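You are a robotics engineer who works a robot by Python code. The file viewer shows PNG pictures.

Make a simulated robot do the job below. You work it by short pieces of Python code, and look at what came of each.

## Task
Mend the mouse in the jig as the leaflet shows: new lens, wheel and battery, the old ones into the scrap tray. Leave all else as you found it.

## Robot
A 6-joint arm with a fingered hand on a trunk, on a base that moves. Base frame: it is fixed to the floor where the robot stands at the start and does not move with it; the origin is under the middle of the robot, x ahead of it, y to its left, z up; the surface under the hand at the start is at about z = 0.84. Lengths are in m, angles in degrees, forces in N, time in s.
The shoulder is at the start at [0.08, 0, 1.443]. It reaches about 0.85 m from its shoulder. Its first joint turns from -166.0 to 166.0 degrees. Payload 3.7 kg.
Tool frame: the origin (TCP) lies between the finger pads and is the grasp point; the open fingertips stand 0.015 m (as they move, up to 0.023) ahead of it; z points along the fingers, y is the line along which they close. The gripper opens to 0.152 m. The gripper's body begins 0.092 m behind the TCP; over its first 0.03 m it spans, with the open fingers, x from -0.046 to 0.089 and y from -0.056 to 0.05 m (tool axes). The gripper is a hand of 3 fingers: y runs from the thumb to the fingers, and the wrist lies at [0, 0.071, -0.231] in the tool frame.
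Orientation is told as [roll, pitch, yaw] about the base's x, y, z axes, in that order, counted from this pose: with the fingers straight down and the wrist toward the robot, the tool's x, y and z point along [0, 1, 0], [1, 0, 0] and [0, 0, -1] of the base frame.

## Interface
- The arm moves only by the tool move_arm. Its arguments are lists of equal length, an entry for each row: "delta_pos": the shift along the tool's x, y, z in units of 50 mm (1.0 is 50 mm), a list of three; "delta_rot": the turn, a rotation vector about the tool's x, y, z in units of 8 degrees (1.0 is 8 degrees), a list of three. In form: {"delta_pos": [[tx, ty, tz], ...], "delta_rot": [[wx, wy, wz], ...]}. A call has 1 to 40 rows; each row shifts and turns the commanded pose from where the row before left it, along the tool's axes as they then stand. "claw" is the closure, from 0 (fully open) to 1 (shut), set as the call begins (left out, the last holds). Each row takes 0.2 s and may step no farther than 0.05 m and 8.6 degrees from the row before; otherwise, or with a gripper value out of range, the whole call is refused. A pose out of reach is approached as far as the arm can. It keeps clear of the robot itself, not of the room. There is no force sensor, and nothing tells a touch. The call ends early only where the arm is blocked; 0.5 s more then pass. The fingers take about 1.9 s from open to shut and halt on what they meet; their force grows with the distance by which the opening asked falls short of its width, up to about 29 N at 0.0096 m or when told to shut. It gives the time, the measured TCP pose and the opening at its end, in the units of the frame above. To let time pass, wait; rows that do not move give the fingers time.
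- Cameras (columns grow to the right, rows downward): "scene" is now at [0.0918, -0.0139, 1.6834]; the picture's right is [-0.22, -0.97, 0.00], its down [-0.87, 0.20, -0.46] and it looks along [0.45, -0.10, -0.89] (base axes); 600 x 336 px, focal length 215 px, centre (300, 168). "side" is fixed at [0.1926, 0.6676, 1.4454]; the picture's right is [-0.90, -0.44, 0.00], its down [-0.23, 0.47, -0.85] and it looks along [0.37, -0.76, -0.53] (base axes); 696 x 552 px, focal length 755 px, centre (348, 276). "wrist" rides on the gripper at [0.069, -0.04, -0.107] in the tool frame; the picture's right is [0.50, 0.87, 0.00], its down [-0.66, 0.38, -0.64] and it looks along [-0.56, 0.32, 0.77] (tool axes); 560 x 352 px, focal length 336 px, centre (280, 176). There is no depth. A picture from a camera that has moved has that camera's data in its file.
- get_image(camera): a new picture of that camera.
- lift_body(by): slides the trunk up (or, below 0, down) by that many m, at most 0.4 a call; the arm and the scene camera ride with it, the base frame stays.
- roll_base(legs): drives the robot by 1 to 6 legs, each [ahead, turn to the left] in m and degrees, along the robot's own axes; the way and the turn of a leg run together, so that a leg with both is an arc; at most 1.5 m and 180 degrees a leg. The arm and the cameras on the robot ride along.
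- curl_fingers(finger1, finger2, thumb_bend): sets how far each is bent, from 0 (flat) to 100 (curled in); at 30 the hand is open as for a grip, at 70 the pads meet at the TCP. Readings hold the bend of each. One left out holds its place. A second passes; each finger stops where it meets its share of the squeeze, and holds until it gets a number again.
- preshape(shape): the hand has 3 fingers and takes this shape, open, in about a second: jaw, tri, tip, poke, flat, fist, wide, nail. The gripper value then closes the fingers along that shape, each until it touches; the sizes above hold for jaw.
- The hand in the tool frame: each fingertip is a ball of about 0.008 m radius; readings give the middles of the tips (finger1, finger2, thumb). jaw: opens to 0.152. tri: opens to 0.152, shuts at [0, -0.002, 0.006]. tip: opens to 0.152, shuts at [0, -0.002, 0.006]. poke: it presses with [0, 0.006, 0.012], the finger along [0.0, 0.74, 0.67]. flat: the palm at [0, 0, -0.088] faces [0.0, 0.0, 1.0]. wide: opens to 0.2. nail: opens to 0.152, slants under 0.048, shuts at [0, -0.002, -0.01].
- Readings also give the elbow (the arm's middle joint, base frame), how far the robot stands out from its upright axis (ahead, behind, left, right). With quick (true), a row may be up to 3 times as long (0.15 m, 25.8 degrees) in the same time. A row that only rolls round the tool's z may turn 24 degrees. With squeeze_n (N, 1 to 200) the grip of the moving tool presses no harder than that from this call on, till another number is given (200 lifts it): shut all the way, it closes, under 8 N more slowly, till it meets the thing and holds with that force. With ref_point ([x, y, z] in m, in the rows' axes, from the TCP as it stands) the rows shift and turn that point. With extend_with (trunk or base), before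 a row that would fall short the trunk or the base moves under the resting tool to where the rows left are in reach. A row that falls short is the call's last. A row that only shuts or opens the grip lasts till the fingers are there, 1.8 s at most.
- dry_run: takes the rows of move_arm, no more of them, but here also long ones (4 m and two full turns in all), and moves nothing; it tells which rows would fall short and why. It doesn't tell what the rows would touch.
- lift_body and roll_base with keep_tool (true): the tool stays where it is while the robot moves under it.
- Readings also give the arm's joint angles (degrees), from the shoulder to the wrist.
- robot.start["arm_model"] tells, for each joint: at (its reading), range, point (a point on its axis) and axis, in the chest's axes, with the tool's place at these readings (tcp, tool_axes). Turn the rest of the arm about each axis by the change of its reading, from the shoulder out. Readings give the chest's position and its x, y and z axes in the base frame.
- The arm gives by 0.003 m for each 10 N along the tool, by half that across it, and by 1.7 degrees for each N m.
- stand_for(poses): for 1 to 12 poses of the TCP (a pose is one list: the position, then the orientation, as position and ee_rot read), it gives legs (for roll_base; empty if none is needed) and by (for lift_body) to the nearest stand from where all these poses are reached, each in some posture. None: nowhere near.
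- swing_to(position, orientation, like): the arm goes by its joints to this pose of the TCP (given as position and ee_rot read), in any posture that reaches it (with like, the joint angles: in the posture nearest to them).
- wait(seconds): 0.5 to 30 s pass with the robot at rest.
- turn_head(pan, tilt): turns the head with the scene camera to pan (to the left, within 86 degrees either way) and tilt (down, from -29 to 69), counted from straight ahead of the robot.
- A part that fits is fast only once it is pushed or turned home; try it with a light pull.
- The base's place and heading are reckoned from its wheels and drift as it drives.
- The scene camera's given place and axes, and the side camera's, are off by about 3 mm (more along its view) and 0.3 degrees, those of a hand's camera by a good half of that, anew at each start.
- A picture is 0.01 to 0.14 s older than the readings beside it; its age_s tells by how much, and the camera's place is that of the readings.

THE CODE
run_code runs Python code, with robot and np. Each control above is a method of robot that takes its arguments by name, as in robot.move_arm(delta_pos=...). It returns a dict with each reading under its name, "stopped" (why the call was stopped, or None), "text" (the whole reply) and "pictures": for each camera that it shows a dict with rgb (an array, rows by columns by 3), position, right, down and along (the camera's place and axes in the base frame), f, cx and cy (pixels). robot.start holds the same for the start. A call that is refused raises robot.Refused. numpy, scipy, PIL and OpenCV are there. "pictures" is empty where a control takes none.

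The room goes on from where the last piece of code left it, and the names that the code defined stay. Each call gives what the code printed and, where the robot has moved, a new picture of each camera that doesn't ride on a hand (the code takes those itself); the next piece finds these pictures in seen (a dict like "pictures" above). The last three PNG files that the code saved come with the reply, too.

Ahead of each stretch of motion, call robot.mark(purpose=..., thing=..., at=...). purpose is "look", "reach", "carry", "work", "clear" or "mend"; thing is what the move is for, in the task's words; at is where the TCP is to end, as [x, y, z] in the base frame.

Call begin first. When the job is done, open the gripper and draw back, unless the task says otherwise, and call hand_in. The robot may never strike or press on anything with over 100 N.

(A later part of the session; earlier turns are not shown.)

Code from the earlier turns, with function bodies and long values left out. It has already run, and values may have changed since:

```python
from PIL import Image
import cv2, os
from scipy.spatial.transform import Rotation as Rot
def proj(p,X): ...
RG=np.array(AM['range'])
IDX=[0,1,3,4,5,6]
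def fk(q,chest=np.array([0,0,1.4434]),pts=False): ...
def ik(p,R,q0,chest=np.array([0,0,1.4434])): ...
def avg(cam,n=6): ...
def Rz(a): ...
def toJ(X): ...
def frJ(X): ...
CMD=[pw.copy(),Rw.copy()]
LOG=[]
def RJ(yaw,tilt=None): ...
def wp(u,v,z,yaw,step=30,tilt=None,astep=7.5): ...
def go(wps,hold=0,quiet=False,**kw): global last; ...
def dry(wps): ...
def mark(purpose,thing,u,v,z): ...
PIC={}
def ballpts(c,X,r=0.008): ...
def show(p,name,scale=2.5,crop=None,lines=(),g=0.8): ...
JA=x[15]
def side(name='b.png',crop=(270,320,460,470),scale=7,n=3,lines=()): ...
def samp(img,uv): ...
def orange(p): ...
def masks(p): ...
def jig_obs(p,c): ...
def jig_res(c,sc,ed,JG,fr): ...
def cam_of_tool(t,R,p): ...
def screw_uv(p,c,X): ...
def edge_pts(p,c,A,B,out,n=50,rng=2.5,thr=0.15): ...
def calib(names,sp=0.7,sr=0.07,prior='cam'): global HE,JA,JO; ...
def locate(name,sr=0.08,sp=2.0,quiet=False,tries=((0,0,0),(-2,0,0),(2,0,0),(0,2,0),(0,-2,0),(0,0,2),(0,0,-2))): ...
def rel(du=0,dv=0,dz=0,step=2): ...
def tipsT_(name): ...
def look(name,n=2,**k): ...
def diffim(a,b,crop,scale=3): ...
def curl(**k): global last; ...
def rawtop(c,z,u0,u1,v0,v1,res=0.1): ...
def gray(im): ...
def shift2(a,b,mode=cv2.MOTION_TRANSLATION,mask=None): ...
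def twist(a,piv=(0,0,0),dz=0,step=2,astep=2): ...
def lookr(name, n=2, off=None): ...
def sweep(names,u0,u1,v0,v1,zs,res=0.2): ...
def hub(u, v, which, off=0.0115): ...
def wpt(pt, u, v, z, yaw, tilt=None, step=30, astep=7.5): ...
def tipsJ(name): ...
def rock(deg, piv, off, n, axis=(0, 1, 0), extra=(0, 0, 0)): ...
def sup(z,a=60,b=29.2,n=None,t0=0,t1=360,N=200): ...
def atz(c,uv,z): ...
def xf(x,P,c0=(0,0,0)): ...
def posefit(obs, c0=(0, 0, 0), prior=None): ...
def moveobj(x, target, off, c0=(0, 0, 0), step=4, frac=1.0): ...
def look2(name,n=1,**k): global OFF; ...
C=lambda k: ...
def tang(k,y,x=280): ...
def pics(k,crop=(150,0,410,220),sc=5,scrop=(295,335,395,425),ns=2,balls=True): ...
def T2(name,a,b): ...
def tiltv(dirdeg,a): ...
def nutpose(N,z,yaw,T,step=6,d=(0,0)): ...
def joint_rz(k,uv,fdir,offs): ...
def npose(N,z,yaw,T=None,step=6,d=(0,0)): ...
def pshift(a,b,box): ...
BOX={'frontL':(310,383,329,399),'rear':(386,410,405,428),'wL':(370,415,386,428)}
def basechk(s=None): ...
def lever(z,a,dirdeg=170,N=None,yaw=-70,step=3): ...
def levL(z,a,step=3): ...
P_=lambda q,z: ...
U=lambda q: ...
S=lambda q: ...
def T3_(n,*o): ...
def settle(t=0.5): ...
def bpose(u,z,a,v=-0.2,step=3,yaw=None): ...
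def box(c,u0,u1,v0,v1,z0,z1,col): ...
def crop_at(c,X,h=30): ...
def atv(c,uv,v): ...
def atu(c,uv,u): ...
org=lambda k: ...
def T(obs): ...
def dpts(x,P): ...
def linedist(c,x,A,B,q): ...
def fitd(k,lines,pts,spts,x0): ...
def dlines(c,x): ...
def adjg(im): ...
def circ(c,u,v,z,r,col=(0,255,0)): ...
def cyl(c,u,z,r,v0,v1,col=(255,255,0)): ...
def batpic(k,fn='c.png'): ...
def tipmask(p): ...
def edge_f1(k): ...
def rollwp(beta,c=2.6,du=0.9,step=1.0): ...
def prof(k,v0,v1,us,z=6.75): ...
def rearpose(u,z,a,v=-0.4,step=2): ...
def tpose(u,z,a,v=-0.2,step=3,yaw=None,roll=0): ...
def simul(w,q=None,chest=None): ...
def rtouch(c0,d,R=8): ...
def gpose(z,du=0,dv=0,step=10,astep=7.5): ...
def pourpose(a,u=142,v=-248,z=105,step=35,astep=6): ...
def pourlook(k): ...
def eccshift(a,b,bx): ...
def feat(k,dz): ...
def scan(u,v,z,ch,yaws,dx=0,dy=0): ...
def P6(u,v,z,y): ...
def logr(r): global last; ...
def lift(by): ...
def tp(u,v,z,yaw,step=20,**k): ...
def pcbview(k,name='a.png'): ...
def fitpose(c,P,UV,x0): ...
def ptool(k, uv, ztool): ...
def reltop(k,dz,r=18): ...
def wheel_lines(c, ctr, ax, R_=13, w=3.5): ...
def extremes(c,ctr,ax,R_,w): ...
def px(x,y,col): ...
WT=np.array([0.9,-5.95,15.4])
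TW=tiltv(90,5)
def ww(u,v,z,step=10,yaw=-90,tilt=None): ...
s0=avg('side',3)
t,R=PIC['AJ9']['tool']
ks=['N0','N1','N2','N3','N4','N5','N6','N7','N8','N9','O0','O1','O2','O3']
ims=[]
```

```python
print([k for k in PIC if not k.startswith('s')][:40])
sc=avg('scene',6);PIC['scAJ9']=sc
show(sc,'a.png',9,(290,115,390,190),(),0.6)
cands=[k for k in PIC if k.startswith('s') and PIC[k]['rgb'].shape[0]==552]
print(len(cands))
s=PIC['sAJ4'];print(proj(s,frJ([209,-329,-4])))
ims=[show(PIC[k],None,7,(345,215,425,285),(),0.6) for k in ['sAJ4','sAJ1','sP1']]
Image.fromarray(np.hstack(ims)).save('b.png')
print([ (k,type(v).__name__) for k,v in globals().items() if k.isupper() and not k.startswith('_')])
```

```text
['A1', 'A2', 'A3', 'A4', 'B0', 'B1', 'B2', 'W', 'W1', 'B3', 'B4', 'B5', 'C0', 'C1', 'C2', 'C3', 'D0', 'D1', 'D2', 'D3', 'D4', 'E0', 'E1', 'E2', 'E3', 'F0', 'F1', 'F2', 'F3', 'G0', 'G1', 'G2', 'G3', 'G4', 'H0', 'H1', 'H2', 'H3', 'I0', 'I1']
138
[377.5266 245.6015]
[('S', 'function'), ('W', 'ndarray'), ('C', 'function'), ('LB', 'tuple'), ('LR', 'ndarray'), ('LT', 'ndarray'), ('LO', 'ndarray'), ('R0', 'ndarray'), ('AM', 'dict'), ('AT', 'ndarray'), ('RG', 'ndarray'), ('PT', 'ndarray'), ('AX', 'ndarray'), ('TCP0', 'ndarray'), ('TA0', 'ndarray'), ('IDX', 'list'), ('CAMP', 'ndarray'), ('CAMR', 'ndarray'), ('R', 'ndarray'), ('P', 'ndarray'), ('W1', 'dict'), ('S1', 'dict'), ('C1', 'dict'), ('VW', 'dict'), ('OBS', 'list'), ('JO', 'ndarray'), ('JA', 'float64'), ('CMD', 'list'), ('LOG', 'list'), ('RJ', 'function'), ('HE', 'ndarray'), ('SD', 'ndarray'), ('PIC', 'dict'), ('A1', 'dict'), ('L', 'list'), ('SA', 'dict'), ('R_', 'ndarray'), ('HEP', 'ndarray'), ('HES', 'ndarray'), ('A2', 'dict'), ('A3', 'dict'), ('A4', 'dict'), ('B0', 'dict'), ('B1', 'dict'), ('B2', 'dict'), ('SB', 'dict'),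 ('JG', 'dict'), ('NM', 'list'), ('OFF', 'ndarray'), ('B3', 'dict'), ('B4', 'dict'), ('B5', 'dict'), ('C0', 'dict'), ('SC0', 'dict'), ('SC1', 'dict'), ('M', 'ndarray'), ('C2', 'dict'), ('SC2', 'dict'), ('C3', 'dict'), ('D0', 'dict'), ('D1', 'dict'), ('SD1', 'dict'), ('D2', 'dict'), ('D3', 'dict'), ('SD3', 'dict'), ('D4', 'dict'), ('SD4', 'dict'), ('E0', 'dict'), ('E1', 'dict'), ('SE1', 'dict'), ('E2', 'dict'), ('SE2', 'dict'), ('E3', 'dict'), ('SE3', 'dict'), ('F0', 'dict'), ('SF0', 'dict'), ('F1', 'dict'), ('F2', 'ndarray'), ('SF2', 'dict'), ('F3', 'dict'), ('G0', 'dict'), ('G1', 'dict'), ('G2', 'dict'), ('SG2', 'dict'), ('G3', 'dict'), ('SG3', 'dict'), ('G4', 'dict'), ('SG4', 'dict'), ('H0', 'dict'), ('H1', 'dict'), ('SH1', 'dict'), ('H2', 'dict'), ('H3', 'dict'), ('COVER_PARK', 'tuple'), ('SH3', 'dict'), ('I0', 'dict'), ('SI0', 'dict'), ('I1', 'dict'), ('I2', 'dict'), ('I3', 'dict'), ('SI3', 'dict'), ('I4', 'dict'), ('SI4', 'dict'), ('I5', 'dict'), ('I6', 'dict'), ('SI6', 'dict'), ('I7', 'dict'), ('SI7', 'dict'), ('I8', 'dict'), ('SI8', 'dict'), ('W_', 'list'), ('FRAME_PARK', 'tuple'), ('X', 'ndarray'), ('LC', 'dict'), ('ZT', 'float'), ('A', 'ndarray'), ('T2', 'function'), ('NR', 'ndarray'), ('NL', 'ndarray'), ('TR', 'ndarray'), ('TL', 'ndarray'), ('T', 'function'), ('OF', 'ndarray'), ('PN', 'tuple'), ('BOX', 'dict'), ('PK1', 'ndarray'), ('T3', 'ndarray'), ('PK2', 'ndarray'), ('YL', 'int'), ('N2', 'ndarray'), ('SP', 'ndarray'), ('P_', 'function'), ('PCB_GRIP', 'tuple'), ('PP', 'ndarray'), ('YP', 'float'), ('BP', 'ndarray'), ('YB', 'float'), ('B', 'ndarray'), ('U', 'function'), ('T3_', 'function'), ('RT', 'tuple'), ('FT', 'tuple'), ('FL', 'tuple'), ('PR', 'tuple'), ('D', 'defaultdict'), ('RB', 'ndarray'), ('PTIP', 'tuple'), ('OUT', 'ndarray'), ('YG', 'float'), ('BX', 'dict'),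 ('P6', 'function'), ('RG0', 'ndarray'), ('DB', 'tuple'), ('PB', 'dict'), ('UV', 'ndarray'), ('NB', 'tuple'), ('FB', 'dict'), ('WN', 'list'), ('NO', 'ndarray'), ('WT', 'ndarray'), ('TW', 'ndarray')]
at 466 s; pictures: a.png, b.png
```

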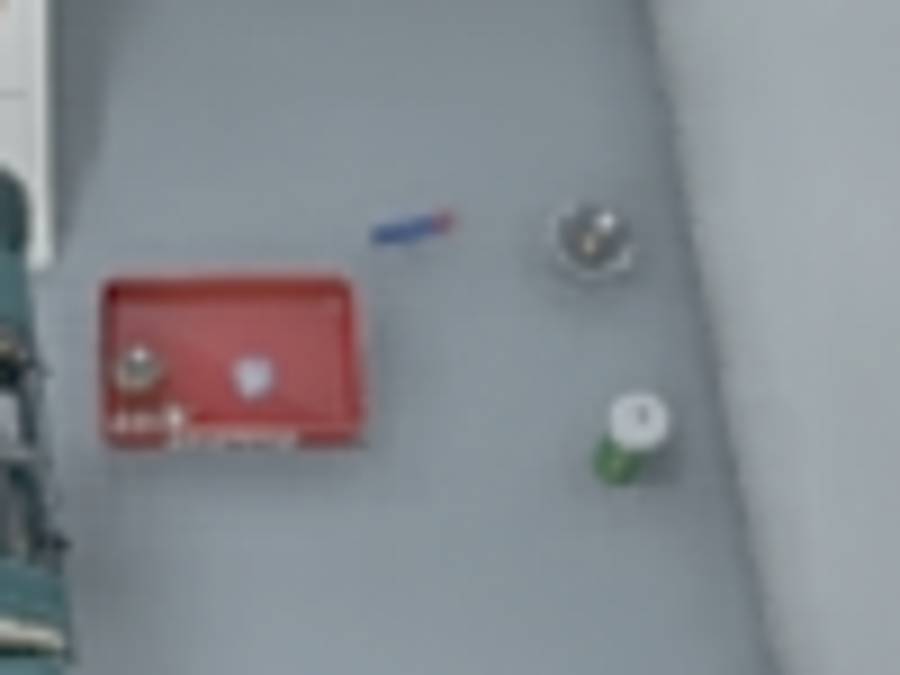

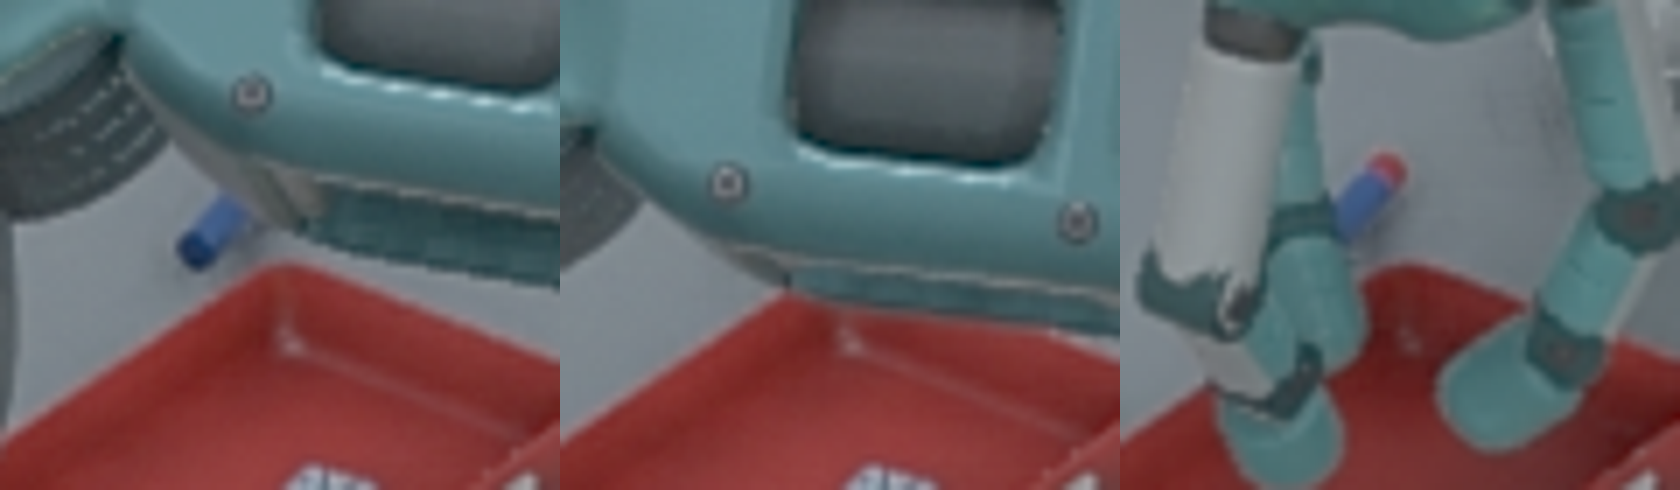

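```python
s=PIC['sAJ4']
b0=atz(s,(373.0,250.7),-4.6);b1=atz(s,(383.3,239.4),-4.6);print(b0.round(1),b1.round(1),np.linalg.norm(b1-b0),np.degrees(np.arctan2(*(b1-b0)[1::-1])))
c0=atz(sc,(290+372/9,115+238/9),-4.6);c1=atz(sc,(290+456/9,115+220/9),-4.6);print(c0.round(1),c1.round(1),np.linalg.norm(c1-c0),np.degrees(np.arctan2(*(c1-c0)[1::-1])))
for nm,uv in dict(t1=(290+101/9,115+275/9),t2=(290+355/9,115+272/9),t3=(290+368/9,115+440/9),t4=(290+102/9,115+445/9)).items(): print(nm,atz(sc,uv,15.5).round(0))
print('bowl',atz(sc,(290+592/9,115+238/9),10).round(0),'bottle',atz(sc,(290+615/9,115+468/9),-9.8).round(0))
print(RG,IDX)
def pose(u,v,z,yaw): return np.r_[frJ([u,v,z]),0,0,((JA+yaw+180)%360)-180].round(4).tolist()
for yp,ym in [(-50,-60),(-110,-120),(-170,-180),(10,0)]:
    try:
        r=robot.stand_for(poses=[pose(209,-329,-12,yp),pose(209,-329,30,yp)]);print(yp,r['text'])
        r=robot.stand_for(poses=[pose(-17,0,8,ym),pose(-17,0,40,ym)]);print(ym,r['text'])
    except Exception as e: print(e)
```

```text
[ 205.6 -312.1   -4.6] [ 214.3 -352.3   -4.6] 41.19295326015334 -77.80334565688888
[ 204.1 -307.9   -4.6] [ 214.5 -352.6   -4.6] 45.902372528633926 -76.96799652251426
t1 [ 171. -167.   15.]
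t2 [ 170. -294.   16.]
t3 [  75. -292.   16.]
t4 [  75. -165.   15.]
bowl [ 192. -417.   10.] bottle [  70. -416.  -10.]
[[-164.  164.]
 [ -66.  124.]
 [   0.    0.]
 [   2.  147.]
 [-164.  164.]
 [-115.   55.]
 [-172.  172.]] [0, 1, 3, 4, 5, 6]
-50 legs: None
by: None
-60 legs: [[0.075, 0.0]]
by: 0.0
-110 legs: [[0.0, -14.0], [0.3092, 0.0], [0.0, -16.0]]
by: 0.0
-120 legs: []
by: 0.0
-170 legs: [[0.15, 0.0]]
by: -0.2
-180 legs: []
by: 0.0
10 legs: None
by: None
0 legs: None
by: None
at 466 s; pictures: scene, side
```

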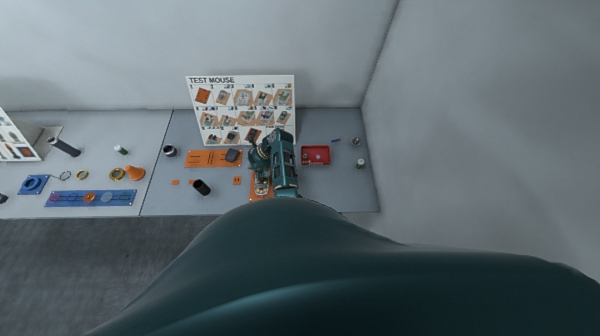

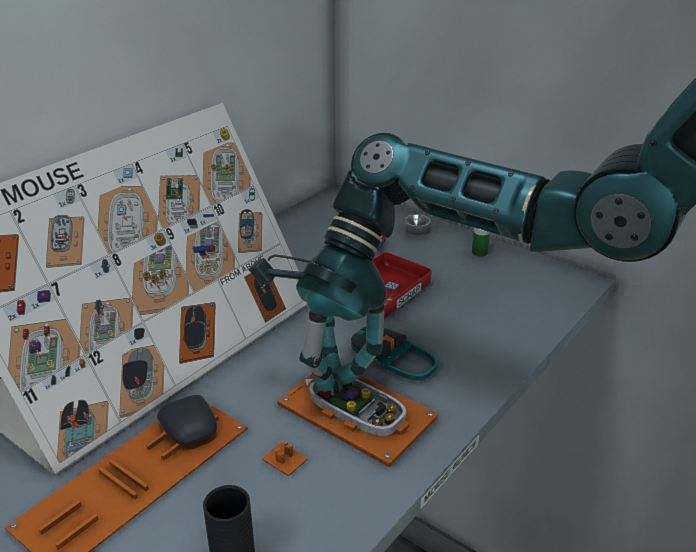

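```python
q0=np.array(LOG[-1][2]['joint angles'])
def path_q(targets,q,chest,n=6):
    p0,R0_=fk(q,chest)
    for p1,R1 in targets:
        rv=Rot.from_matrix(R0_.T@R1).as_rotvec()
        for i in range(1,n+1):
            q,e=ik(p0+(p1-p0)*i/n,R0_@Rot.from_rotvec(rv*i/n).as_matrix(),q,chest)
        p0,R0_=p1,R1
    return q,e
for cz in [1.44,1.36,1.28,1.2,1.12]:
    chest=np.array([0,0,cz])
    qs,_=ik(frJ([35,0,60]),RJ(-90),q0,chest)
    for ym in [-60,-120,-180]:
        qa,ea=path_q([(frJ([-17,0,8]),RJ((ym-90)/2)),(frJ([-17,0,8]),RJ(ym))],qs,chest)
        qb,eb=path_q([(frJ([120,-160,40]),RJ((ym-90)/2)),(frJ([209,-331,-12]),RJ(ym+12.5))],qs,chest)
        _,_,Pa=fk(qa,chest,True);_,_,Pb=fk(qb,chest,True)
        print(cz,ym,'mouse',qa[IDX].round(0),'e%.2f'%ea,'elbow z %.0f'%toJ(Pa[3])[2],'| batt',qb[IDX].round(0),'e%.2f'%eb,'elbow',toJ(Pb[3]).round(0))
```

```text
1.44 -60 mouse [   1.   18.   71.   38. -101.   75.] e0.00 elbow z 277 | batt [ 32.  52.  14.  17. -80.  21.] e11.37 elbow [-104. -241.  409.]
1.44 -120 mouse [ -2.   6.  88.  30. -67. 128.] e0.00 elbow z 254 | batt [ 35.  50.  14.  44. -60.  62.] e8.42 elbow [-115. -252.  399.]
1.44 -180 mouse [  2.   0.  92.  15. -49. 172.] e7.27 elbow z 249 | batt [ 33.  48.  14.  47. -27. 110.] e5.00 elbow [-118. -239.  389.]
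1.36 -60 mouse [   1.   19.   88.   42. -115.   87.] e0.00 elbow z 198 | batt [ 32.  59.  14.  17. -91.  24.] e8.67 elbow [ -86. -249.  364.]
1.36 -120 mouse [ -2.   7. 104.  28. -82. 137.] e0.00 elbow z 176 | batt [ 36.  57.  14.  41. -69.  68.] e5.43 elbow [ -97. -264.  355.]
1.36 -180 mouse [  2.   0. 109.  13. -66. 172.] e8.23 elbow z 169 | batt [ 33.  56.  14.  36. -37. 123.] e1.59 elbow [ -96. -250.  347.]
1.28 -60 mouse [  -0.   17.  103.   46. -115.   99.] e4.11 elbow z 115 | batt [  33.   66.   14.   17. -101.   26.] e6.70 elbow [ -72. -256.  323.]
1.28 -120 mouse [ -2.  12. 116.  28. -97. 145.] e0.00 elbow z 104 | batt [ 36.  64.  14.  40. -79.  74.] e3.25 elbow [ -82. -273.  315.]
1.28 -180 mouse [ -1.   7. 121.   7. -85. 172.] e9.09 elbow z 95 | batt [ 34.  53.  36.  25. -58. 138.] e0.00 elbow [-103. -249.  255.]
1.2 -60 mouse [   2.   19.  114.   54. -115.  110.] e7.76 elbow z 39 | batt [  33.   73.   14.   18. -110.   29.] e5.39 elbow [ -62. -260.  284.]
1.2 -120 mouse [  -2.   21.  124.   30. -112.  153.] e0.00 elbow z 44 | batt [ 36.  72.  14.  40. -87.  80.] e1.80 elbow [ -72. -279.  277.]
1.2 -180 mouse [ -15.   22.  128.  -18. -113.  172.] e8.53 elbow z 47 | batt [ 34.  54.  53.  22. -73. 146.] e0.00 elbow [-102. -249.  176.]
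1.12 -60 mouse [   7.   26.  119.   71. -115.  126.] e10.43 elbow z -20 | batt [  33.   82.    8.   19. -115.   31.] e4.77 elbow [ -57. -262.  260.]
1.12 -120 mouse [   1.   27.  130.   37. -115.  161.] e3.49 elbow z -18 | batt [ 36.  79.  14.  40. -95.  85.] e1.03 elbow [ -66. -282.  241.]
1.12 -180 mouse [ -21.   28.  133.  -31. -115.  172.] e7.09 elbow z -15 | batt [ 34.  59.  60.  21. -84. 150.] e0.00 elbow [ -89. -255.  124.]
at 466 s; pictures: none, as the robot has not moved
```

```python
RGs=RG.copy();RG[6]=[-260,260]
for cz in [1.44,1.30]:
    chest=np.array([0,0,cz])
    qs,_=ik(frJ([35,0,60]),RJ(-90),q0,chest)
    qa,ea=path_q([(frJ([-17,0,9]),RJ(-135)),(frJ([-17,0,9]),RJ(-180))],qs,chest)
    print(cz,qa[IDX].round(1))
    for tv in [-15,0,15]:
        row=[]
        for tu in [-15,-10,-5,0,5,10,15]:
            R=Rot.from_rotvec(Rz(JA)@np.radians([tu,0,0])).as_matrix()@RJ(-180,[0,tv,0])
            q,e=ik(frJ([-17,0,9]),R,qa,chest);row.append((tu,round(q[6]),round(q[1]),round(e,1)))
        print('  tv',tv,row)
RG[:]=RGs
```

```text
1.44 [-14.    3.7  91.3 -18.9 -59.3 210.2]
  tv -15 [(-15, 228, 1, np.float64(0.0)), (-10, 228, -1, np.float64(0.0)), (-5, 227, -3, np.float64(0.0)), (0, 226, -4, np.float64(0.0)), (5, 224, -6, np.float64(0.0)), (10, 221, -7, np.float64(0.0)), (15, 217, -8, np.float64(0.0))]
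  tv 0 [(-15, 216, 9, np.float64(0.0)), (-10, 214, 7, np.float64(0.0)), (-5, 212, 5, np.float64(0.0)), (0, 210, 4, np.float64(0.0)), (5, 207, 2, np.float64(0.0)), (10, 204, 1, np.float64(0.0)), (15, 200, 0, np.float64(0.0))]
  tv 15 [(-15, 210, 19, np.float64(0.0)), (-10, 208, 17, np.float64(0.0)), (-5, 205, 15, np.float64(0.0)), (0, 203, 14, np.float64(0.0)), (5, 200, 12, np.float64(0.0)), (10, 197, 11, np.float64(0.0)), (15, 194, 10, np.float64(0.0))]
1.3 [-14.    8.7 116.4 -16.2 -88.1 200.8]
  tv -15 [(-15, 205, 3, np.float64(0.0)), (-10, 206, 2, np.float64(0.0)), (-5, 207, 0, np.float64(0.0)), (0, 208, -1, np.float64(0.0)), (5, 208, -3, np.float64(0.0)), (10, 208, -4, np.float64(0.0)), (15, 208, -5, np.float64(0.0))]
  tv 0 [(-15, 199, 13, np.float64(0.0)), (-10, 200, 11, np.float64(0.0)), (-5, 200, 10, np.float64(0.0)), (0, 201, 9, np.float64(0.0)), (5, 201, 7, np.float64(0.0)), (10, 201, 6, np.float64(0.0)), (15, 201, 5, np.float64(0.0))]
  tv 15 [(-15, 198, 22, np.float64(0.0)), (-10, 198, 20, np.float64(0.0)), (-5, 198, 19, np.float64(0.0)), (0, 198, 18, np.float64(0.0)), (5, 198, 17, np.float64(0.0)), (10, 199, 16, np.float64(0.0)), (15, 198, 15, np.float64(0.0))]
at 466 s; pictures: none, as the robot has not moved
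```

```python
go([rel(-0.2,-0.2,-3.8,step=1.9)],hold=1,quiet=True)
mark('clear','new wheel',36,-12,62)
curl(finger1=66,finger2=66,thumb_bend=63)
look2('AK0',2)
go([rel(0,0,6,step=6),rel(0,0,20,step=14)],hold=0)
look2('AK1',3)
pics('AK1',crop=(190,10,375,200),sc=5.5,scrop=(300,350,400,440),balls=False)
show(PIC['AK0'],'c.png',5.5,(190,30,375,220),(),0.6)
```

```text
t 468.0 stop None | cmdJ [35.3 -9.7 31.6] measJ [35.6 -7.6 27.8] rot err [ 0.1 -0.  -0. ] 
  grip 0.0201 fingers bend [67.0, 68.0, 62.0] tip r [14.8 13.7 25.4] tip z [5.9 5.4 6.4] 
  q [6.0, 20.5, 0.0, 69.8, 44.9, -86.2, 94.3] chest [-0.0004, 0.0001, 1.4424]
AK0 cmd [35.3 -9.7 31.6] true [34.06 -6.59 27.59] true-cmd [-1.19  3.13 -4.04] rot [-0.   -0.17 -0.04] n 1 103 rms 0.37
[[47.0, -13.4, 21.1], [22.6, -13.5, 21.5], [34.7, 19.3, 23.4]]
[[47.0, -13.4, 21.1], [22.6, -13.5, 21.5], [34.7, 19.3, 23.4]]
t 468.8 stop None | cmdJ [35.3 -9.7 51.6] measJ [34.8 -7.4 49.8] rot err [ 0.1 -0.1 -0.1] 
  grip 0.0182 fingers bend [66.0, 66.0, 63.0] tip r [16.6 15.7 21.6] tip z [7.4 5.9 6.4] 
  q [6.0, 19.9, 0.0, 75.2, 44.8, -89.5, 97.6] chest [-0.0003, 0.0001, 1.4425]
AK1 cmd [35.3 -9.7 51.6] true [33.51 -6.7  47.89] true-cmd [-1.74  3.02 -3.73] rot [-0.01 -0.12 -0.11] n 1 98 rms 0.31
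[[48.0, -14.2, 39.8], [19.9, -14.0, 41.3], [34.6, 15.4, 43.4]]
[[48.0, -14.2, 39.8], [19.9, -14.0, 41.3], [34.6, 15.4, 43.4]]
at 469 s; pictures: scene, side, a.png, b.png, c.png
```

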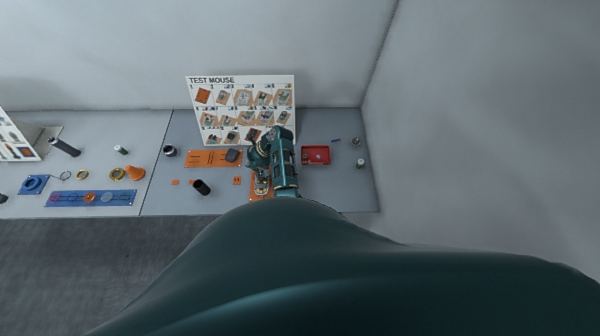

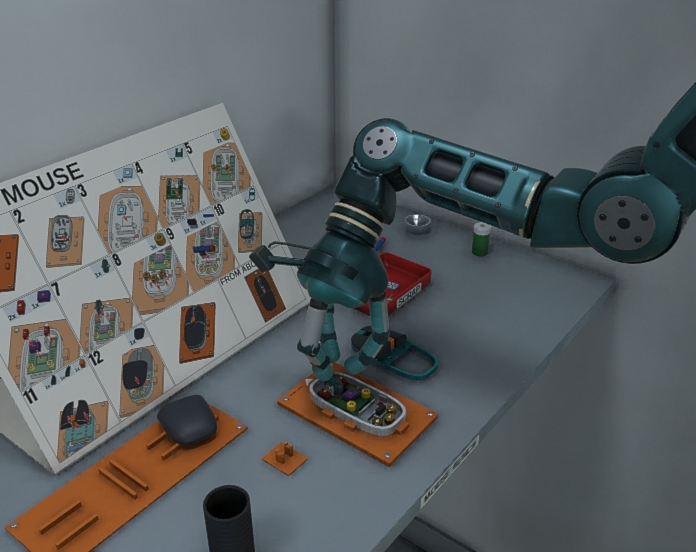

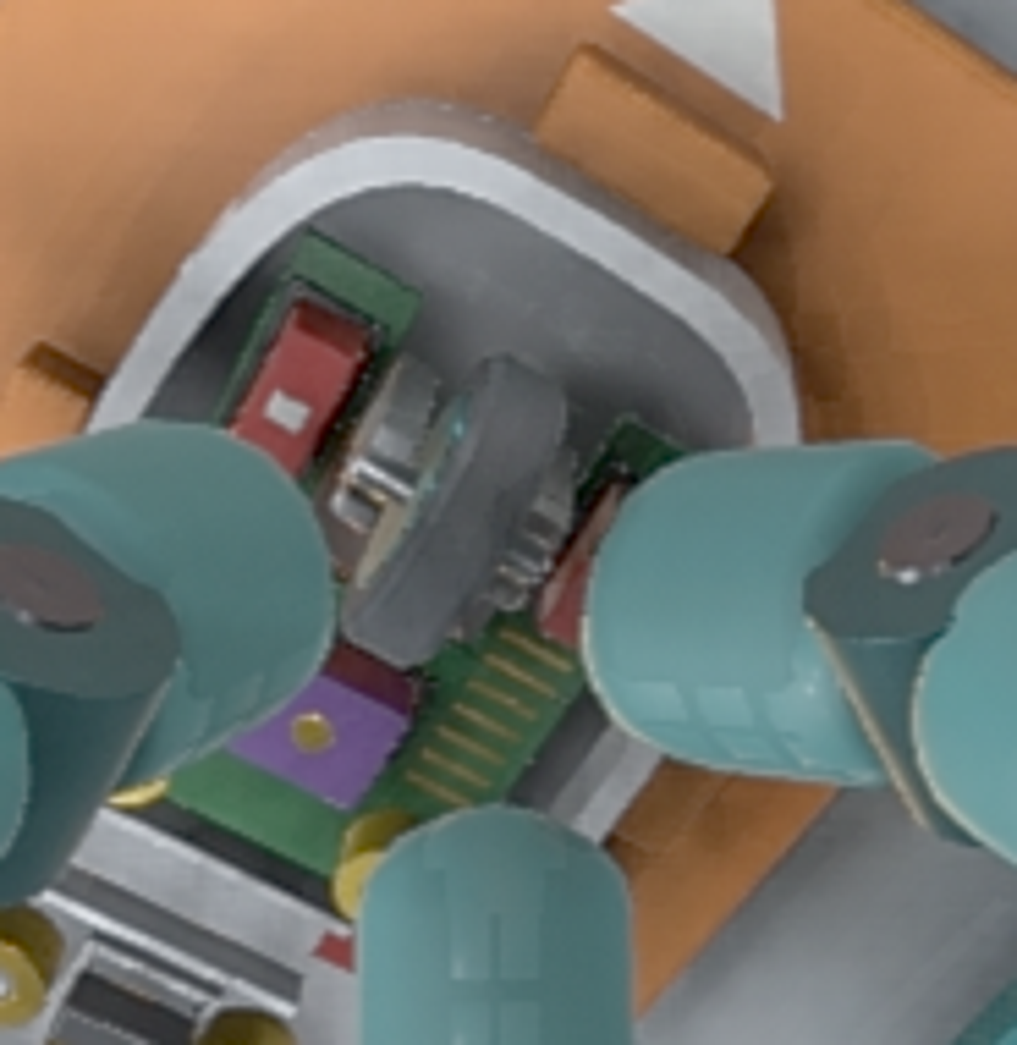

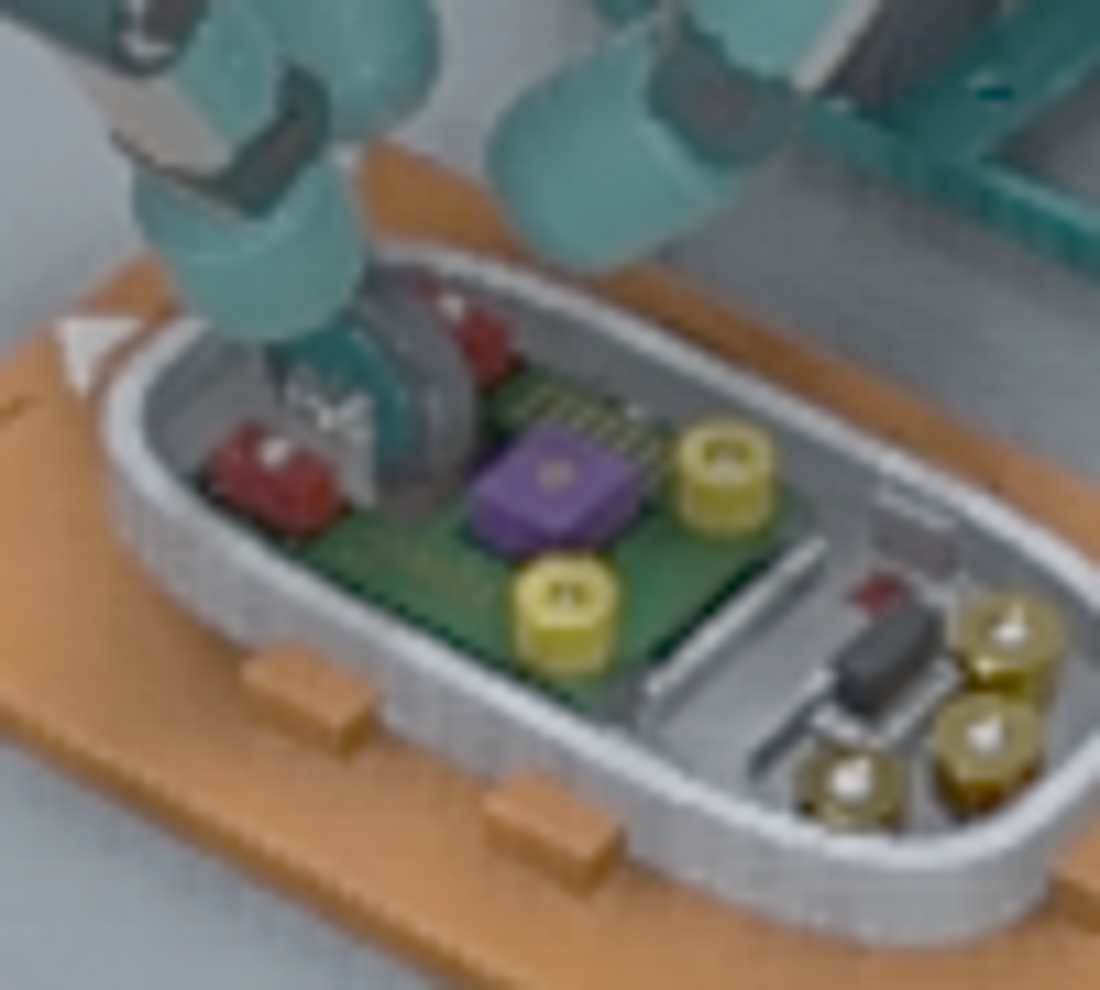

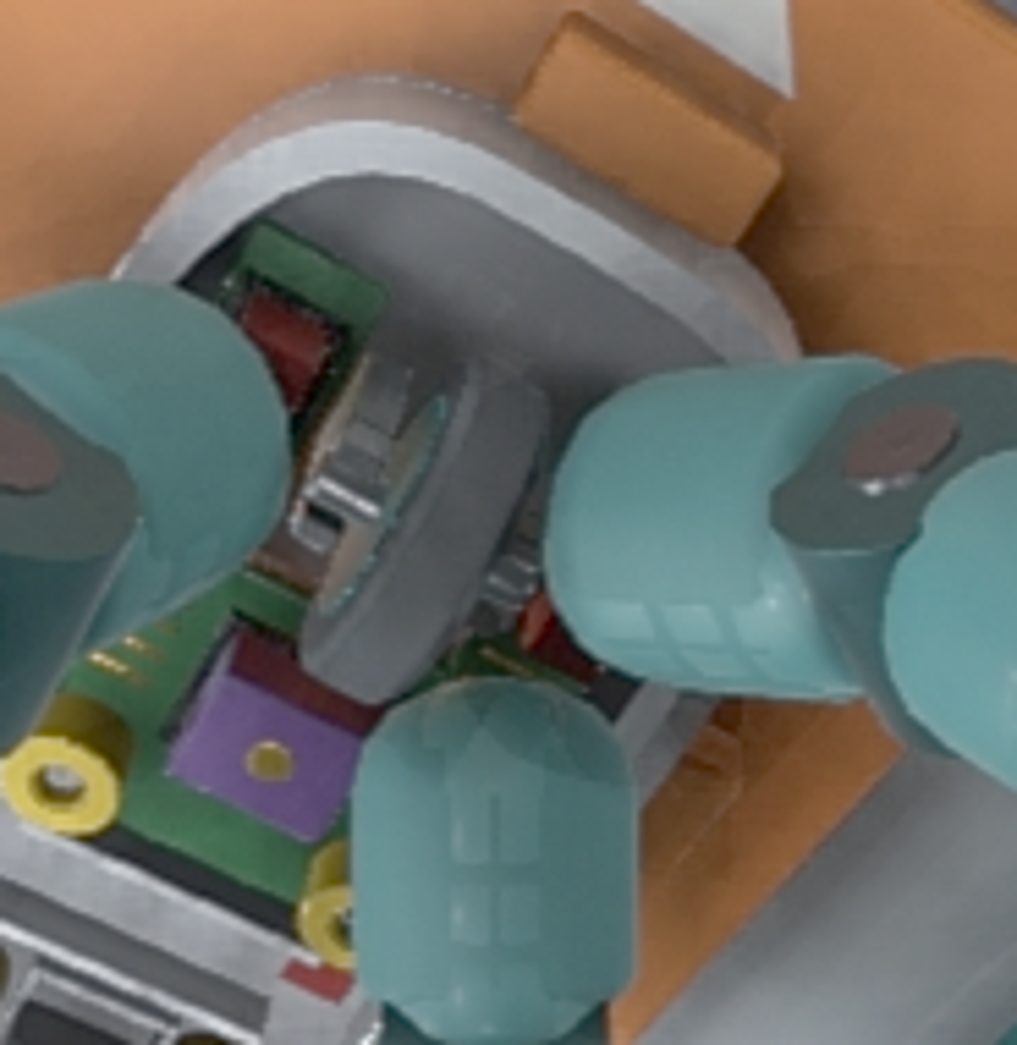

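```python
def dry1(u,v,z,yaw,tilt=None):
    p,R=CMD;p1,R1=frJ([u,v,z]),RJ(yaw,tilt)
    r=robot.dry_run(delta_pos=[(R.T@(p1-p)/0.05).tolist()],delta_rot=[(np.degrees(Rot.from_matrix(R.T@R1).as_rotvec())/8).tolist()]);return r['text']
BN=np.array([209.6,-331.]);
def tcp_for(yaw,tilt=None):
    d=np.radians(yaw+300);return BN-3.9*np.array([np.cos(d),np.sin(d)])
for yaw,a in [(-107.5,0),(-107.5,2),(-107.5,3),(-107.5,4),(-107.5,6),(-107.5,8),(-111,3)]:
    T_=tcp_for(yaw);print(yaw,a,T_.round(1),dry1(T_[0],T_[1],-12,yaw,tiltv(-35,a))[:400].replace('\n',' | '))
print('back edge',atz(sc,(330,108),-9.8).round(0))
```

```text
-107.5 0 [ 213.4 -330.2] would fall short: row 1 (row 1: the arm is stretched; short by 0.193 m and 9.0 degrees; no clear posture reaches the last pose from here; it does with the base 0.2 m ahead and 0.0 to the left and the trunk moved by -0.15; with extend_with the robot looks for a place from which the rows are in reach) | fingertips at the last pose, as now bent (base frame): [[0.628, -0.318, 0.827], [0.603, -0.305, 0.8
-107.5 2 [ 213.4 -330.2] would fall short: row 1 (row 1: the arm is stretched; short by 0.186 m and 9.0 degrees; no clear posture reaches the last pose from here; it does with the base 0.2 m ahead and 0.0 to the left and the trunk moved by -0.15; with extend_with the robot looks for a place from which the rows are in reach) | fingertips at the last pose, as now bent (base frame): [[0.628, -0.319, 0.828], [0.604, -0.305, 0.8
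-107.5 3 [ 213.4 -330.2] would fall short: row 1 (row 1: the arm is stretched; short by 0.184 m and 9.0 degrees; no clear posture reaches the last pose from here; it does with the base 0.2 m ahead and 0.0 to the left and the trunk moved by -0.15; with extend_with the robot looks for a place from which the rows are in reach) | fingertips at the last pose, as now bent (base frame): [[0.628, -0.319, 0.828], [0.604, -0.305, 0.8
-107.5 4 [ 213.4 -330.2] would fall short: row 1 (row 1: the arm is stretched; short by 0.182 m and 9.0 degrees; the last pose is in reach with the trunk moved by -0.35 m; with extend_with the robot looks for a place from which the rows are in reach) | fingertips at the last pose, as now bent (base frame): [[0.628, -0.319, 0.828], [0.604, -0.305, 0.827], [0.631, -0.286, 0.828]]
-107.5 6 [ 213.4 -330.2] would fall short: row 1 (row 1: the arm is stretched; short by 0.175 m and 9.0 degrees; the last pose is in reach with the trunk moved by -0.3 m; with extend_with the robot looks for a place from which the rows are in reach) | fingertips at the last pose, as now bent (base frame): [[0.628, -0.319, 0.829], [0.604, -0.305, 0.827], [0.631, -0.286, 0.828]]
-107.5 8 [ 213.4 -330.2] would fall short: row 1 (row 1: the arm is stretched; short by 0.168 m and 10.0 degrees; the last pose is in reach with the trunk moved by -0.25 m; with extend_with the robot looks for a place from which the rows are in reach) | fingertips at the last pose, as now bent (base frame): [[0.628, -0.319, 0.829], [0.604, -0.305, 0.827], [0.631, -0.286, 0.827]]
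-111 3 [ 213.5 -330.4] would fall short: row 1 (row 1: the arm is stretched; short by 0.182 m and 10.0 degrees; the last pose is in reach with the trunk moved by -0.35 m; with extend_with the robot looks for a place from which the rows are in reach) | fingertips at the last pose, as now bent (base frame): [[0.627, -0.319, 0.828], [0.604, -0.304, 0.828], [0.632, -0.287, 0.828]]
back edge [ 413. -320.  -10.]
at 469 s; pictures: scene, side
```

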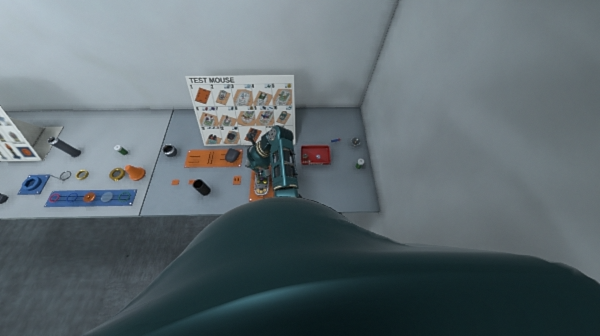

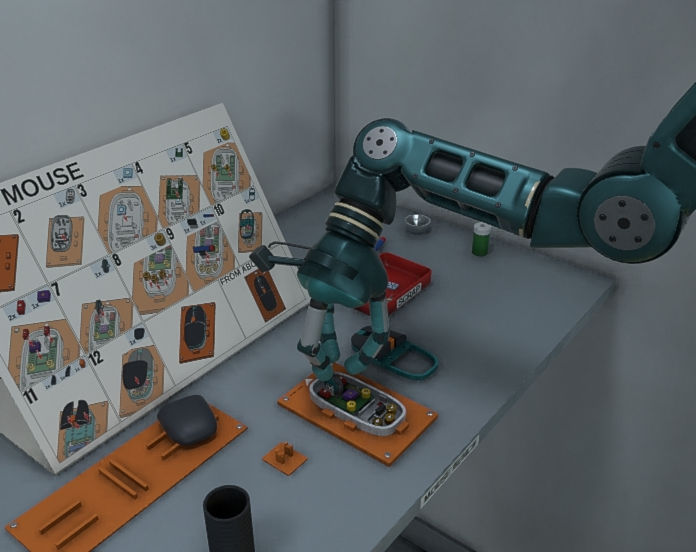

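```python
q0=np.array(LOG[-1][2]['joint angles'])
TB=tiltv(-35,5.2)
for W_p in [(110,-150,55),(130,-190,55),(145,-220,55),(160,-245,55),(175,-270,55)]:
    out=[]
    for cz in [1.4425,1.36,1.27,1.18,1.10]:
        q,e=path_q([(frJ(W_p),RJ(-107.5,TB))],q0,np.array([0,0,1.4425]))
        q,e=path_q([(frJ(W_p),RJ(-107.5,TB))],q,np.array([0,0,cz]))
        q,e=ik(frJ(W_p),RJ(-107.5,TB),[25,30,0,70,30,-90,100],np.array([0,0,cz]))
        out.append('%.2f q4 %.0f q6 %.0f e%.1f'%(cz,q[3],q[5],e))
    print(W_p,out)
    print('   ',dry1(*W_p,-107.5,TB)[:110])
print()
for cz in [1.44,1.38,1.34,1.30,1.26]:
    out=[]
    for nm,P_p,yaw in [('bat',(-17,0,14),-120),('bat hi',(-17,0,55),-120),('frame',(14,-114,8),-120),('frame hi',(-14,0,65),-120),('cover',(122,142,15),-142),('cover hi',(-33,0,75),-120)]:
        q,e=ik(frJ(P_p),RJ(yaw),[0,10,0,90,30,-80,130],np.array([0,0,cz]));_,_,Pq=fk(q,np.array([0,0,cz]),True)
        out.append('%s q6 %.0f q7 %.0f e%.1f'%(nm,q[5],q[6],e))
    print(cz,out)
```

```text
(110, -150, 55) ['1.44 q4 66 q6 -83 e0.0', '1.36 q4 82 q6 -97 e0.0', '1.27 q4 92 q6 -109 e0.0', '1.18 q4 97 q6 -115 e2.0', '1.10 q4 99 q6 -115 e5.0']
    every row is in reach
fingertips at the last pose, as now bent (base frame): [[0.564, -0.122, 0.896], [0.539, 
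(130, -190, 55) ['1.44 q4 54 q6 -82 e0.0', '1.36 q4 73 q6 -96 e0.0', '1.27 q4 84 q6 -109 e0.0', '1.18 q4 89 q6 -115 e1.5', '1.10 q4 89 q6 -115 e4.4']
    every row is in reach
fingertips at the last pose, as now bent (base frame): [[0.575, -0.165, 0.896], [0.551, 
(145, -220, 55) ['1.44 q4 43 q6 -79 e0.0', '1.36 q4 64 q6 -95 e0.0', '1.27 q4 76 q6 -107 e0.0', '1.18 q4 81 q6 -115 e1.0', '1.10 q4 80 q6 -115 e3.7']
    every row is in reach
fingertips at the last pose, as now bent (base frame): [[0.583, -0.197, 0.896], [0.559, 
(160, -245, 55) ['1.44 q4 18 q6 -71 e0.0', '1.36 q4 54 q6 -93 e0.0', '1.27 q4 68 q6 -106 e0.0', '1.18 q4 74 q6 -115 e0.1', '1.10 q4 69 q6 -115 e2.8']
    every row is in reach
fingertips at the last pose, as now bent (base frame): [[0.593, -0.225, 0.896], [0.569, 
(175, -270, 55) ['1.44 q4 14 q6 -68 e1.3', '1.36 q4 41 q6 -88 e0.0', '1.27 q4 58 q6 -103 e0.0', '1.18 q4 65 q6 -113 e0.0', '1.10 q4 60 q6 -115 e1.5']
    would fall short: row 1 (row 1: the arm is stretched; short by 0.042 m and 3.0 degrees; the last pose is in re

1.44 ['bat q6 -69 q7 129 e0.0', 'bat hi q6 -76 q7 134 e0.0', 'frame q6 -77 q7 111 e0.0', 'frame hi q6 -78 q7 135 e0.0', 'cover q6 -24 q7 158 e0.2', 'cover hi q6 -80 q7 137 e0.0']
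1.38 ['bat q6 -80 q7 136 e0.0', 'bat hi q6 -87 q7 140 e0.0', 'frame q6 -88 q7 119 e0.0', 'frame hi q6 -89 q7 141 e0.0', 'cover q6 -49 q7 167 e0.0', 'cover hi q6 -92 q7 143 e0.0']
1.34 ['bat q6 -87 q7 140 e0.0', 'bat hi q6 -95 q7 144 e0.0', 'frame q6 -94 q7 123 e0.0', 'frame hi q6 -97 q7 144 e0.0', 'cover q6 -59 q7 169 e0.0', 'cover hi q6 -99 q7 147 e0.0']
1.3 ['bat q6 -95 q7 144 e0.0', 'bat hi q6 -102 q7 148 e0.0', 'frame q6 -101 q7 128 e0.0', 'frame hi q6 -104 q7 149 e0.0', 'cover q6 -67 q7 170 e0.0', 'cover hi q6 -107 q7 151 e0.0']
1.26 ['bat q6 -102 q7 148 e0.0', 'bat hi q6 -110 q7 152 e0.0', 'frame q6 -107 q7 133 e0.0', 'frame hi q6 -111 q7 153 e0.0', 'cover q6 -74 q7 171 e0.0', 'cover hi q6 -115 q7 155 e0.0']
at 469 s; pictures: scene, side
```

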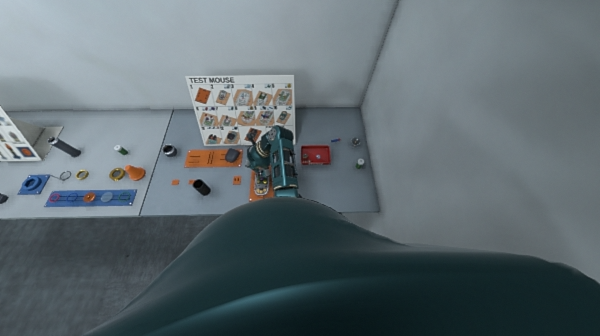

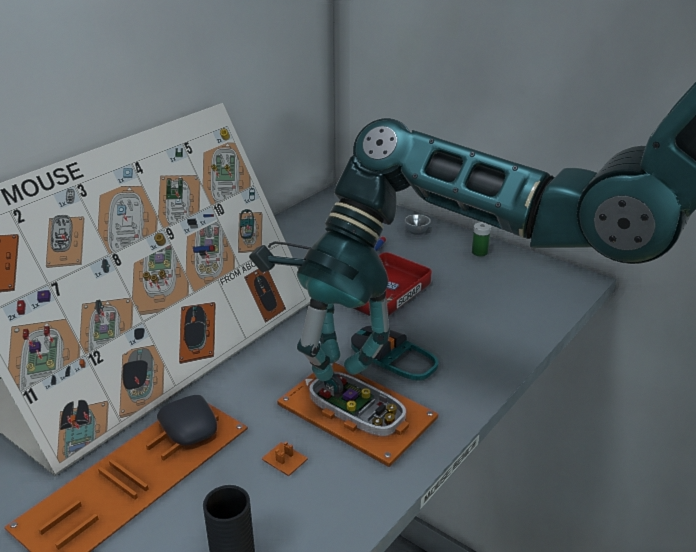

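```python
for W_p,a in [((175,-270,50),12),((185,-285,50),14),((190,-295,50),16),((195,-305,50),18),((200,-312,45),20)]:
    out=[]
    for cz in [1.4425,1.36,1.27,1.18,1.14,1.11]:
        q,e=ik(frJ(W_p),RJ(-107.5,tiltv(-28,a)),[25,30,0,70,30,-90,100],np.array([0,0,cz]))
        out.append('%.2f q4 %.0f q6 %.0f e%.1f'%(cz,q[3],q[5],e))
    print(W_p,a,out)
    print('   ',dry1(*W_p,-107.5,tiltv(-28,a))[:90].split('\n')[0])
for cz in [1.18,1.15,1.12,1.09]:
    out=[]
    for a in (4,5,6,7):
        for z in (-12,30):
            q,e=ik(frJ([213.4,-330.2,z]),RJ(-107.5,tiltv(-30,a)),[35,60,0,30,40,-90,80],np.array([0,0,cz]));out.append('a%d z%d q4 %.0f q6 %.0f e%.1f'%(a,z,q[3],q[5],e))
    print(cz,out)
```

```text
(175, -270, 50) 12 ['1.44 q4 19 q6 -67 e0.0', '1.36 q4 55 q6 -88 e0.0', '1.27 q4 69 q6 -101 e0.0', '1.18 q4 76 q6 -111 e0.0', '1.14 q4 77 q6 -115 e0.0', '1.11 q4 76 q6 -115 e1.0']
    every row is in reach
(185, -285, 50) 14 ['1.44 q4 14 q6 -63 e0.4', '1.36 q4 51 q6 -85 e0.0', '1.27 q4 67 q6 -99 e0.0', '1.18 q4 73 q6 -109 e0.0', '1.14 q4 74 q6 -113 e0.0', '1.11 q4 74 q6 -115 e0.2']
    would fall short: row 1 (row 1: the arm is stretched; short by 0.016 m and 1.0 degrees; th
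(190, -295, 50) 16 ['1.44 q4 14 q6 -61 e0.5', '1.36 q4 51 q6 -84 e0.0', '1.27 q4 66 q6 -98 e0.0', '1.18 q4 73 q6 -108 e0.0', '1.14 q4 74 q6 -112 e0.0', '1.11 q4 74 q6 -114 e0.0']
    would fall short: row 1 (row 1: the arm is stretched; short by 0.018 m and 1.0 degrees; th
(195, -305, 50) 18 ['1.44 q4 14 q6 -60 e0.7', '1.36 q4 50 q6 -82 e0.0', '1.27 q4 66 q6 -96 e0.0', '1.18 q4 73 q6 -107 e0.0', '1.14 q4 74 q6 -111 e0.0', '1.11 q4 74 q6 -113 e0.0']
    would fall short: row 1 (row 1: the arm is stretched; short by 0.023 m and 2.0 degrees; th
(200, -312, 45) 20 ['1.44 q4 14 q6 -58 e0.9', '1.36 q4 48 q6 -80 e0.0', '1.27 q4 65 q6 -94 e0.0', '1.18 q4 73 q6 -105 e0.0', '1.14 q4 74 q6 -109 e0.0', '1.11 q4 74 q6 -111 e0.0']
    would fall short: row 1 (row 1: the arm is stretched; short by 0.031 m and 2.0 degrees; th
1.18 ['a4 z-12 q4 14 q6 -88 e0.8', 'a4 z30 q4 14 q6 -91 e0.4', 'a5 z-12 q4 14 q6 -87 e0.5', 'a5 z30 q4 14 q6 -91 e0.1', 'a6 z-12 q4 14 q6 -87 e0.2', 'a6 z30 q4 24 q6 -95 e0.0', 'a7 z-12 q4 15 q6 -87 e0.0', 'a7 z30 q4 30 q6 -97 e0.0']
1.15 ['a4 z-12 q4 14 q6 -90 e0.5', 'a4 z30 q4 14 q6 -94 e0.2', 'a5 z-12 q4 14 q6 -90 e0.2', 'a5 z30 q4 20 q6 -97 e0.0', 'a6 z-12 q4 20 q6 -92 e0.0', 'a6 z30 q4 28 q6 -99 e0.0', 'a7 z-12 q4 28 q6 -95 e0.0', 'a7 z30 q4 34 q6 -101 e0.0']
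1.12 ['a4 z-12 q4 14 q6 -93 e0.2', 'a4 z30 q4 14 q6 -96 e0.1', 'a5 z-12 q4 17 q6 -94 e0.0', 'a5 z30 q4 24 q6 -100 e0.0', 'a6 z-12 q4 27 q6 -98 e0.0', 'a6 z30 q4 30 q6 -102 e0.0', 'a7 z-12 q4 32 q6 -99 e0.0', 'a7 z30 q4 35 q6 -103 e0.0']
1.09 ['a4 z-12 q4 14 q6 -95 e0.1', 'a4 z30 q4 14 q6 -98 e0.1', 'a5 z-12 q4 23 q6 -99 e0.0', 'a5 z30 q4 23 q6 -102 e0.0', 'a6 z-12 q4 30 q6 -101 e0.0', 'a6 z30 q4 30 q6 -104 e0.0', 'a7 z-12 q4 35 q6 -102 e0.0', 'a7 z30 q4 35 q6 -106 e0.0']
at 469 s; pictures: scene, side
```

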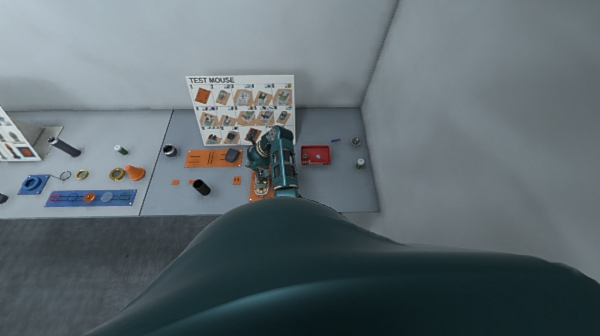

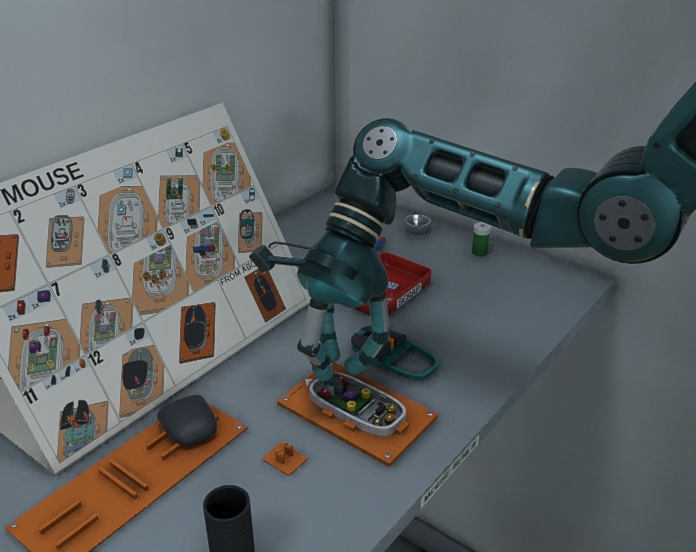

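```python
mark('reach','new battery',213.5,-330,-11)
logr(robot.preshape(shape='nail'))
W1p=(176,-272,52);T1=tiltv(-28,12.5)
w=[wp(50,-35,64,-92,step=30,tilt=TW*0.8+T1*0.1),wp(150,-222,62,-105,step=45,tilt=T1*0.8),wp(*W1p,-107.5,step=28,tilt=T1)]
dry(w)
go(w,hold=0,claw=0.79,squeeze_n=5)
lookr('AK2',2)
show(PIC['AK2'],'a.png',2.5,None,(),0.6)
```

```text
t 469.7 stop None | cmdJ [35.3 -9.7 51.6] measJ [34.8 -7.3 49.3] rot err [ 0.1 -0.  -0. ] 
  grip 0.141 nail bend [32.0, 31.0, 33.0] tip r [81.1 81.7 81.8] tip z [7.8 7.2 6.9] 
  q [6.0, 20.0, 0.0, 75.0, 44.8, -89.5, 97.5] chest [-0.0001, 0.0001, 1.4425]
10 rows: every row is in reach
fingertips at the last pose, as now bent (base frame): [[0.636, -0.312, 0.909], [0.513, -0.243, 0.878], [0.637, -0.168, 0.889]]
t 472.6 stop None | cmdJ [ 176. -272.   52.] measJ [ 176.2 -270.4   47.6] rot err [ 0.2 -0.3  0. ] 
  grip 0.0334 nail bend [67.0, 68.0, 52.0] tip r [24.1 23.6 27.3] tip z [-10.3 -10.3  -8.9] 
  q [31.5, 51.2, 0.0, 16.5, 43.4, -65.0, 65.1] chest [0.001, -0.0008, 1.4443]
AK2 cam TCP [ 175.4 -269.2   47.9] read [ 176.2 -270.4   47.6] cmd [ 176. -272.   52.]
at 473 s; pictures: scene, side, a.png
```

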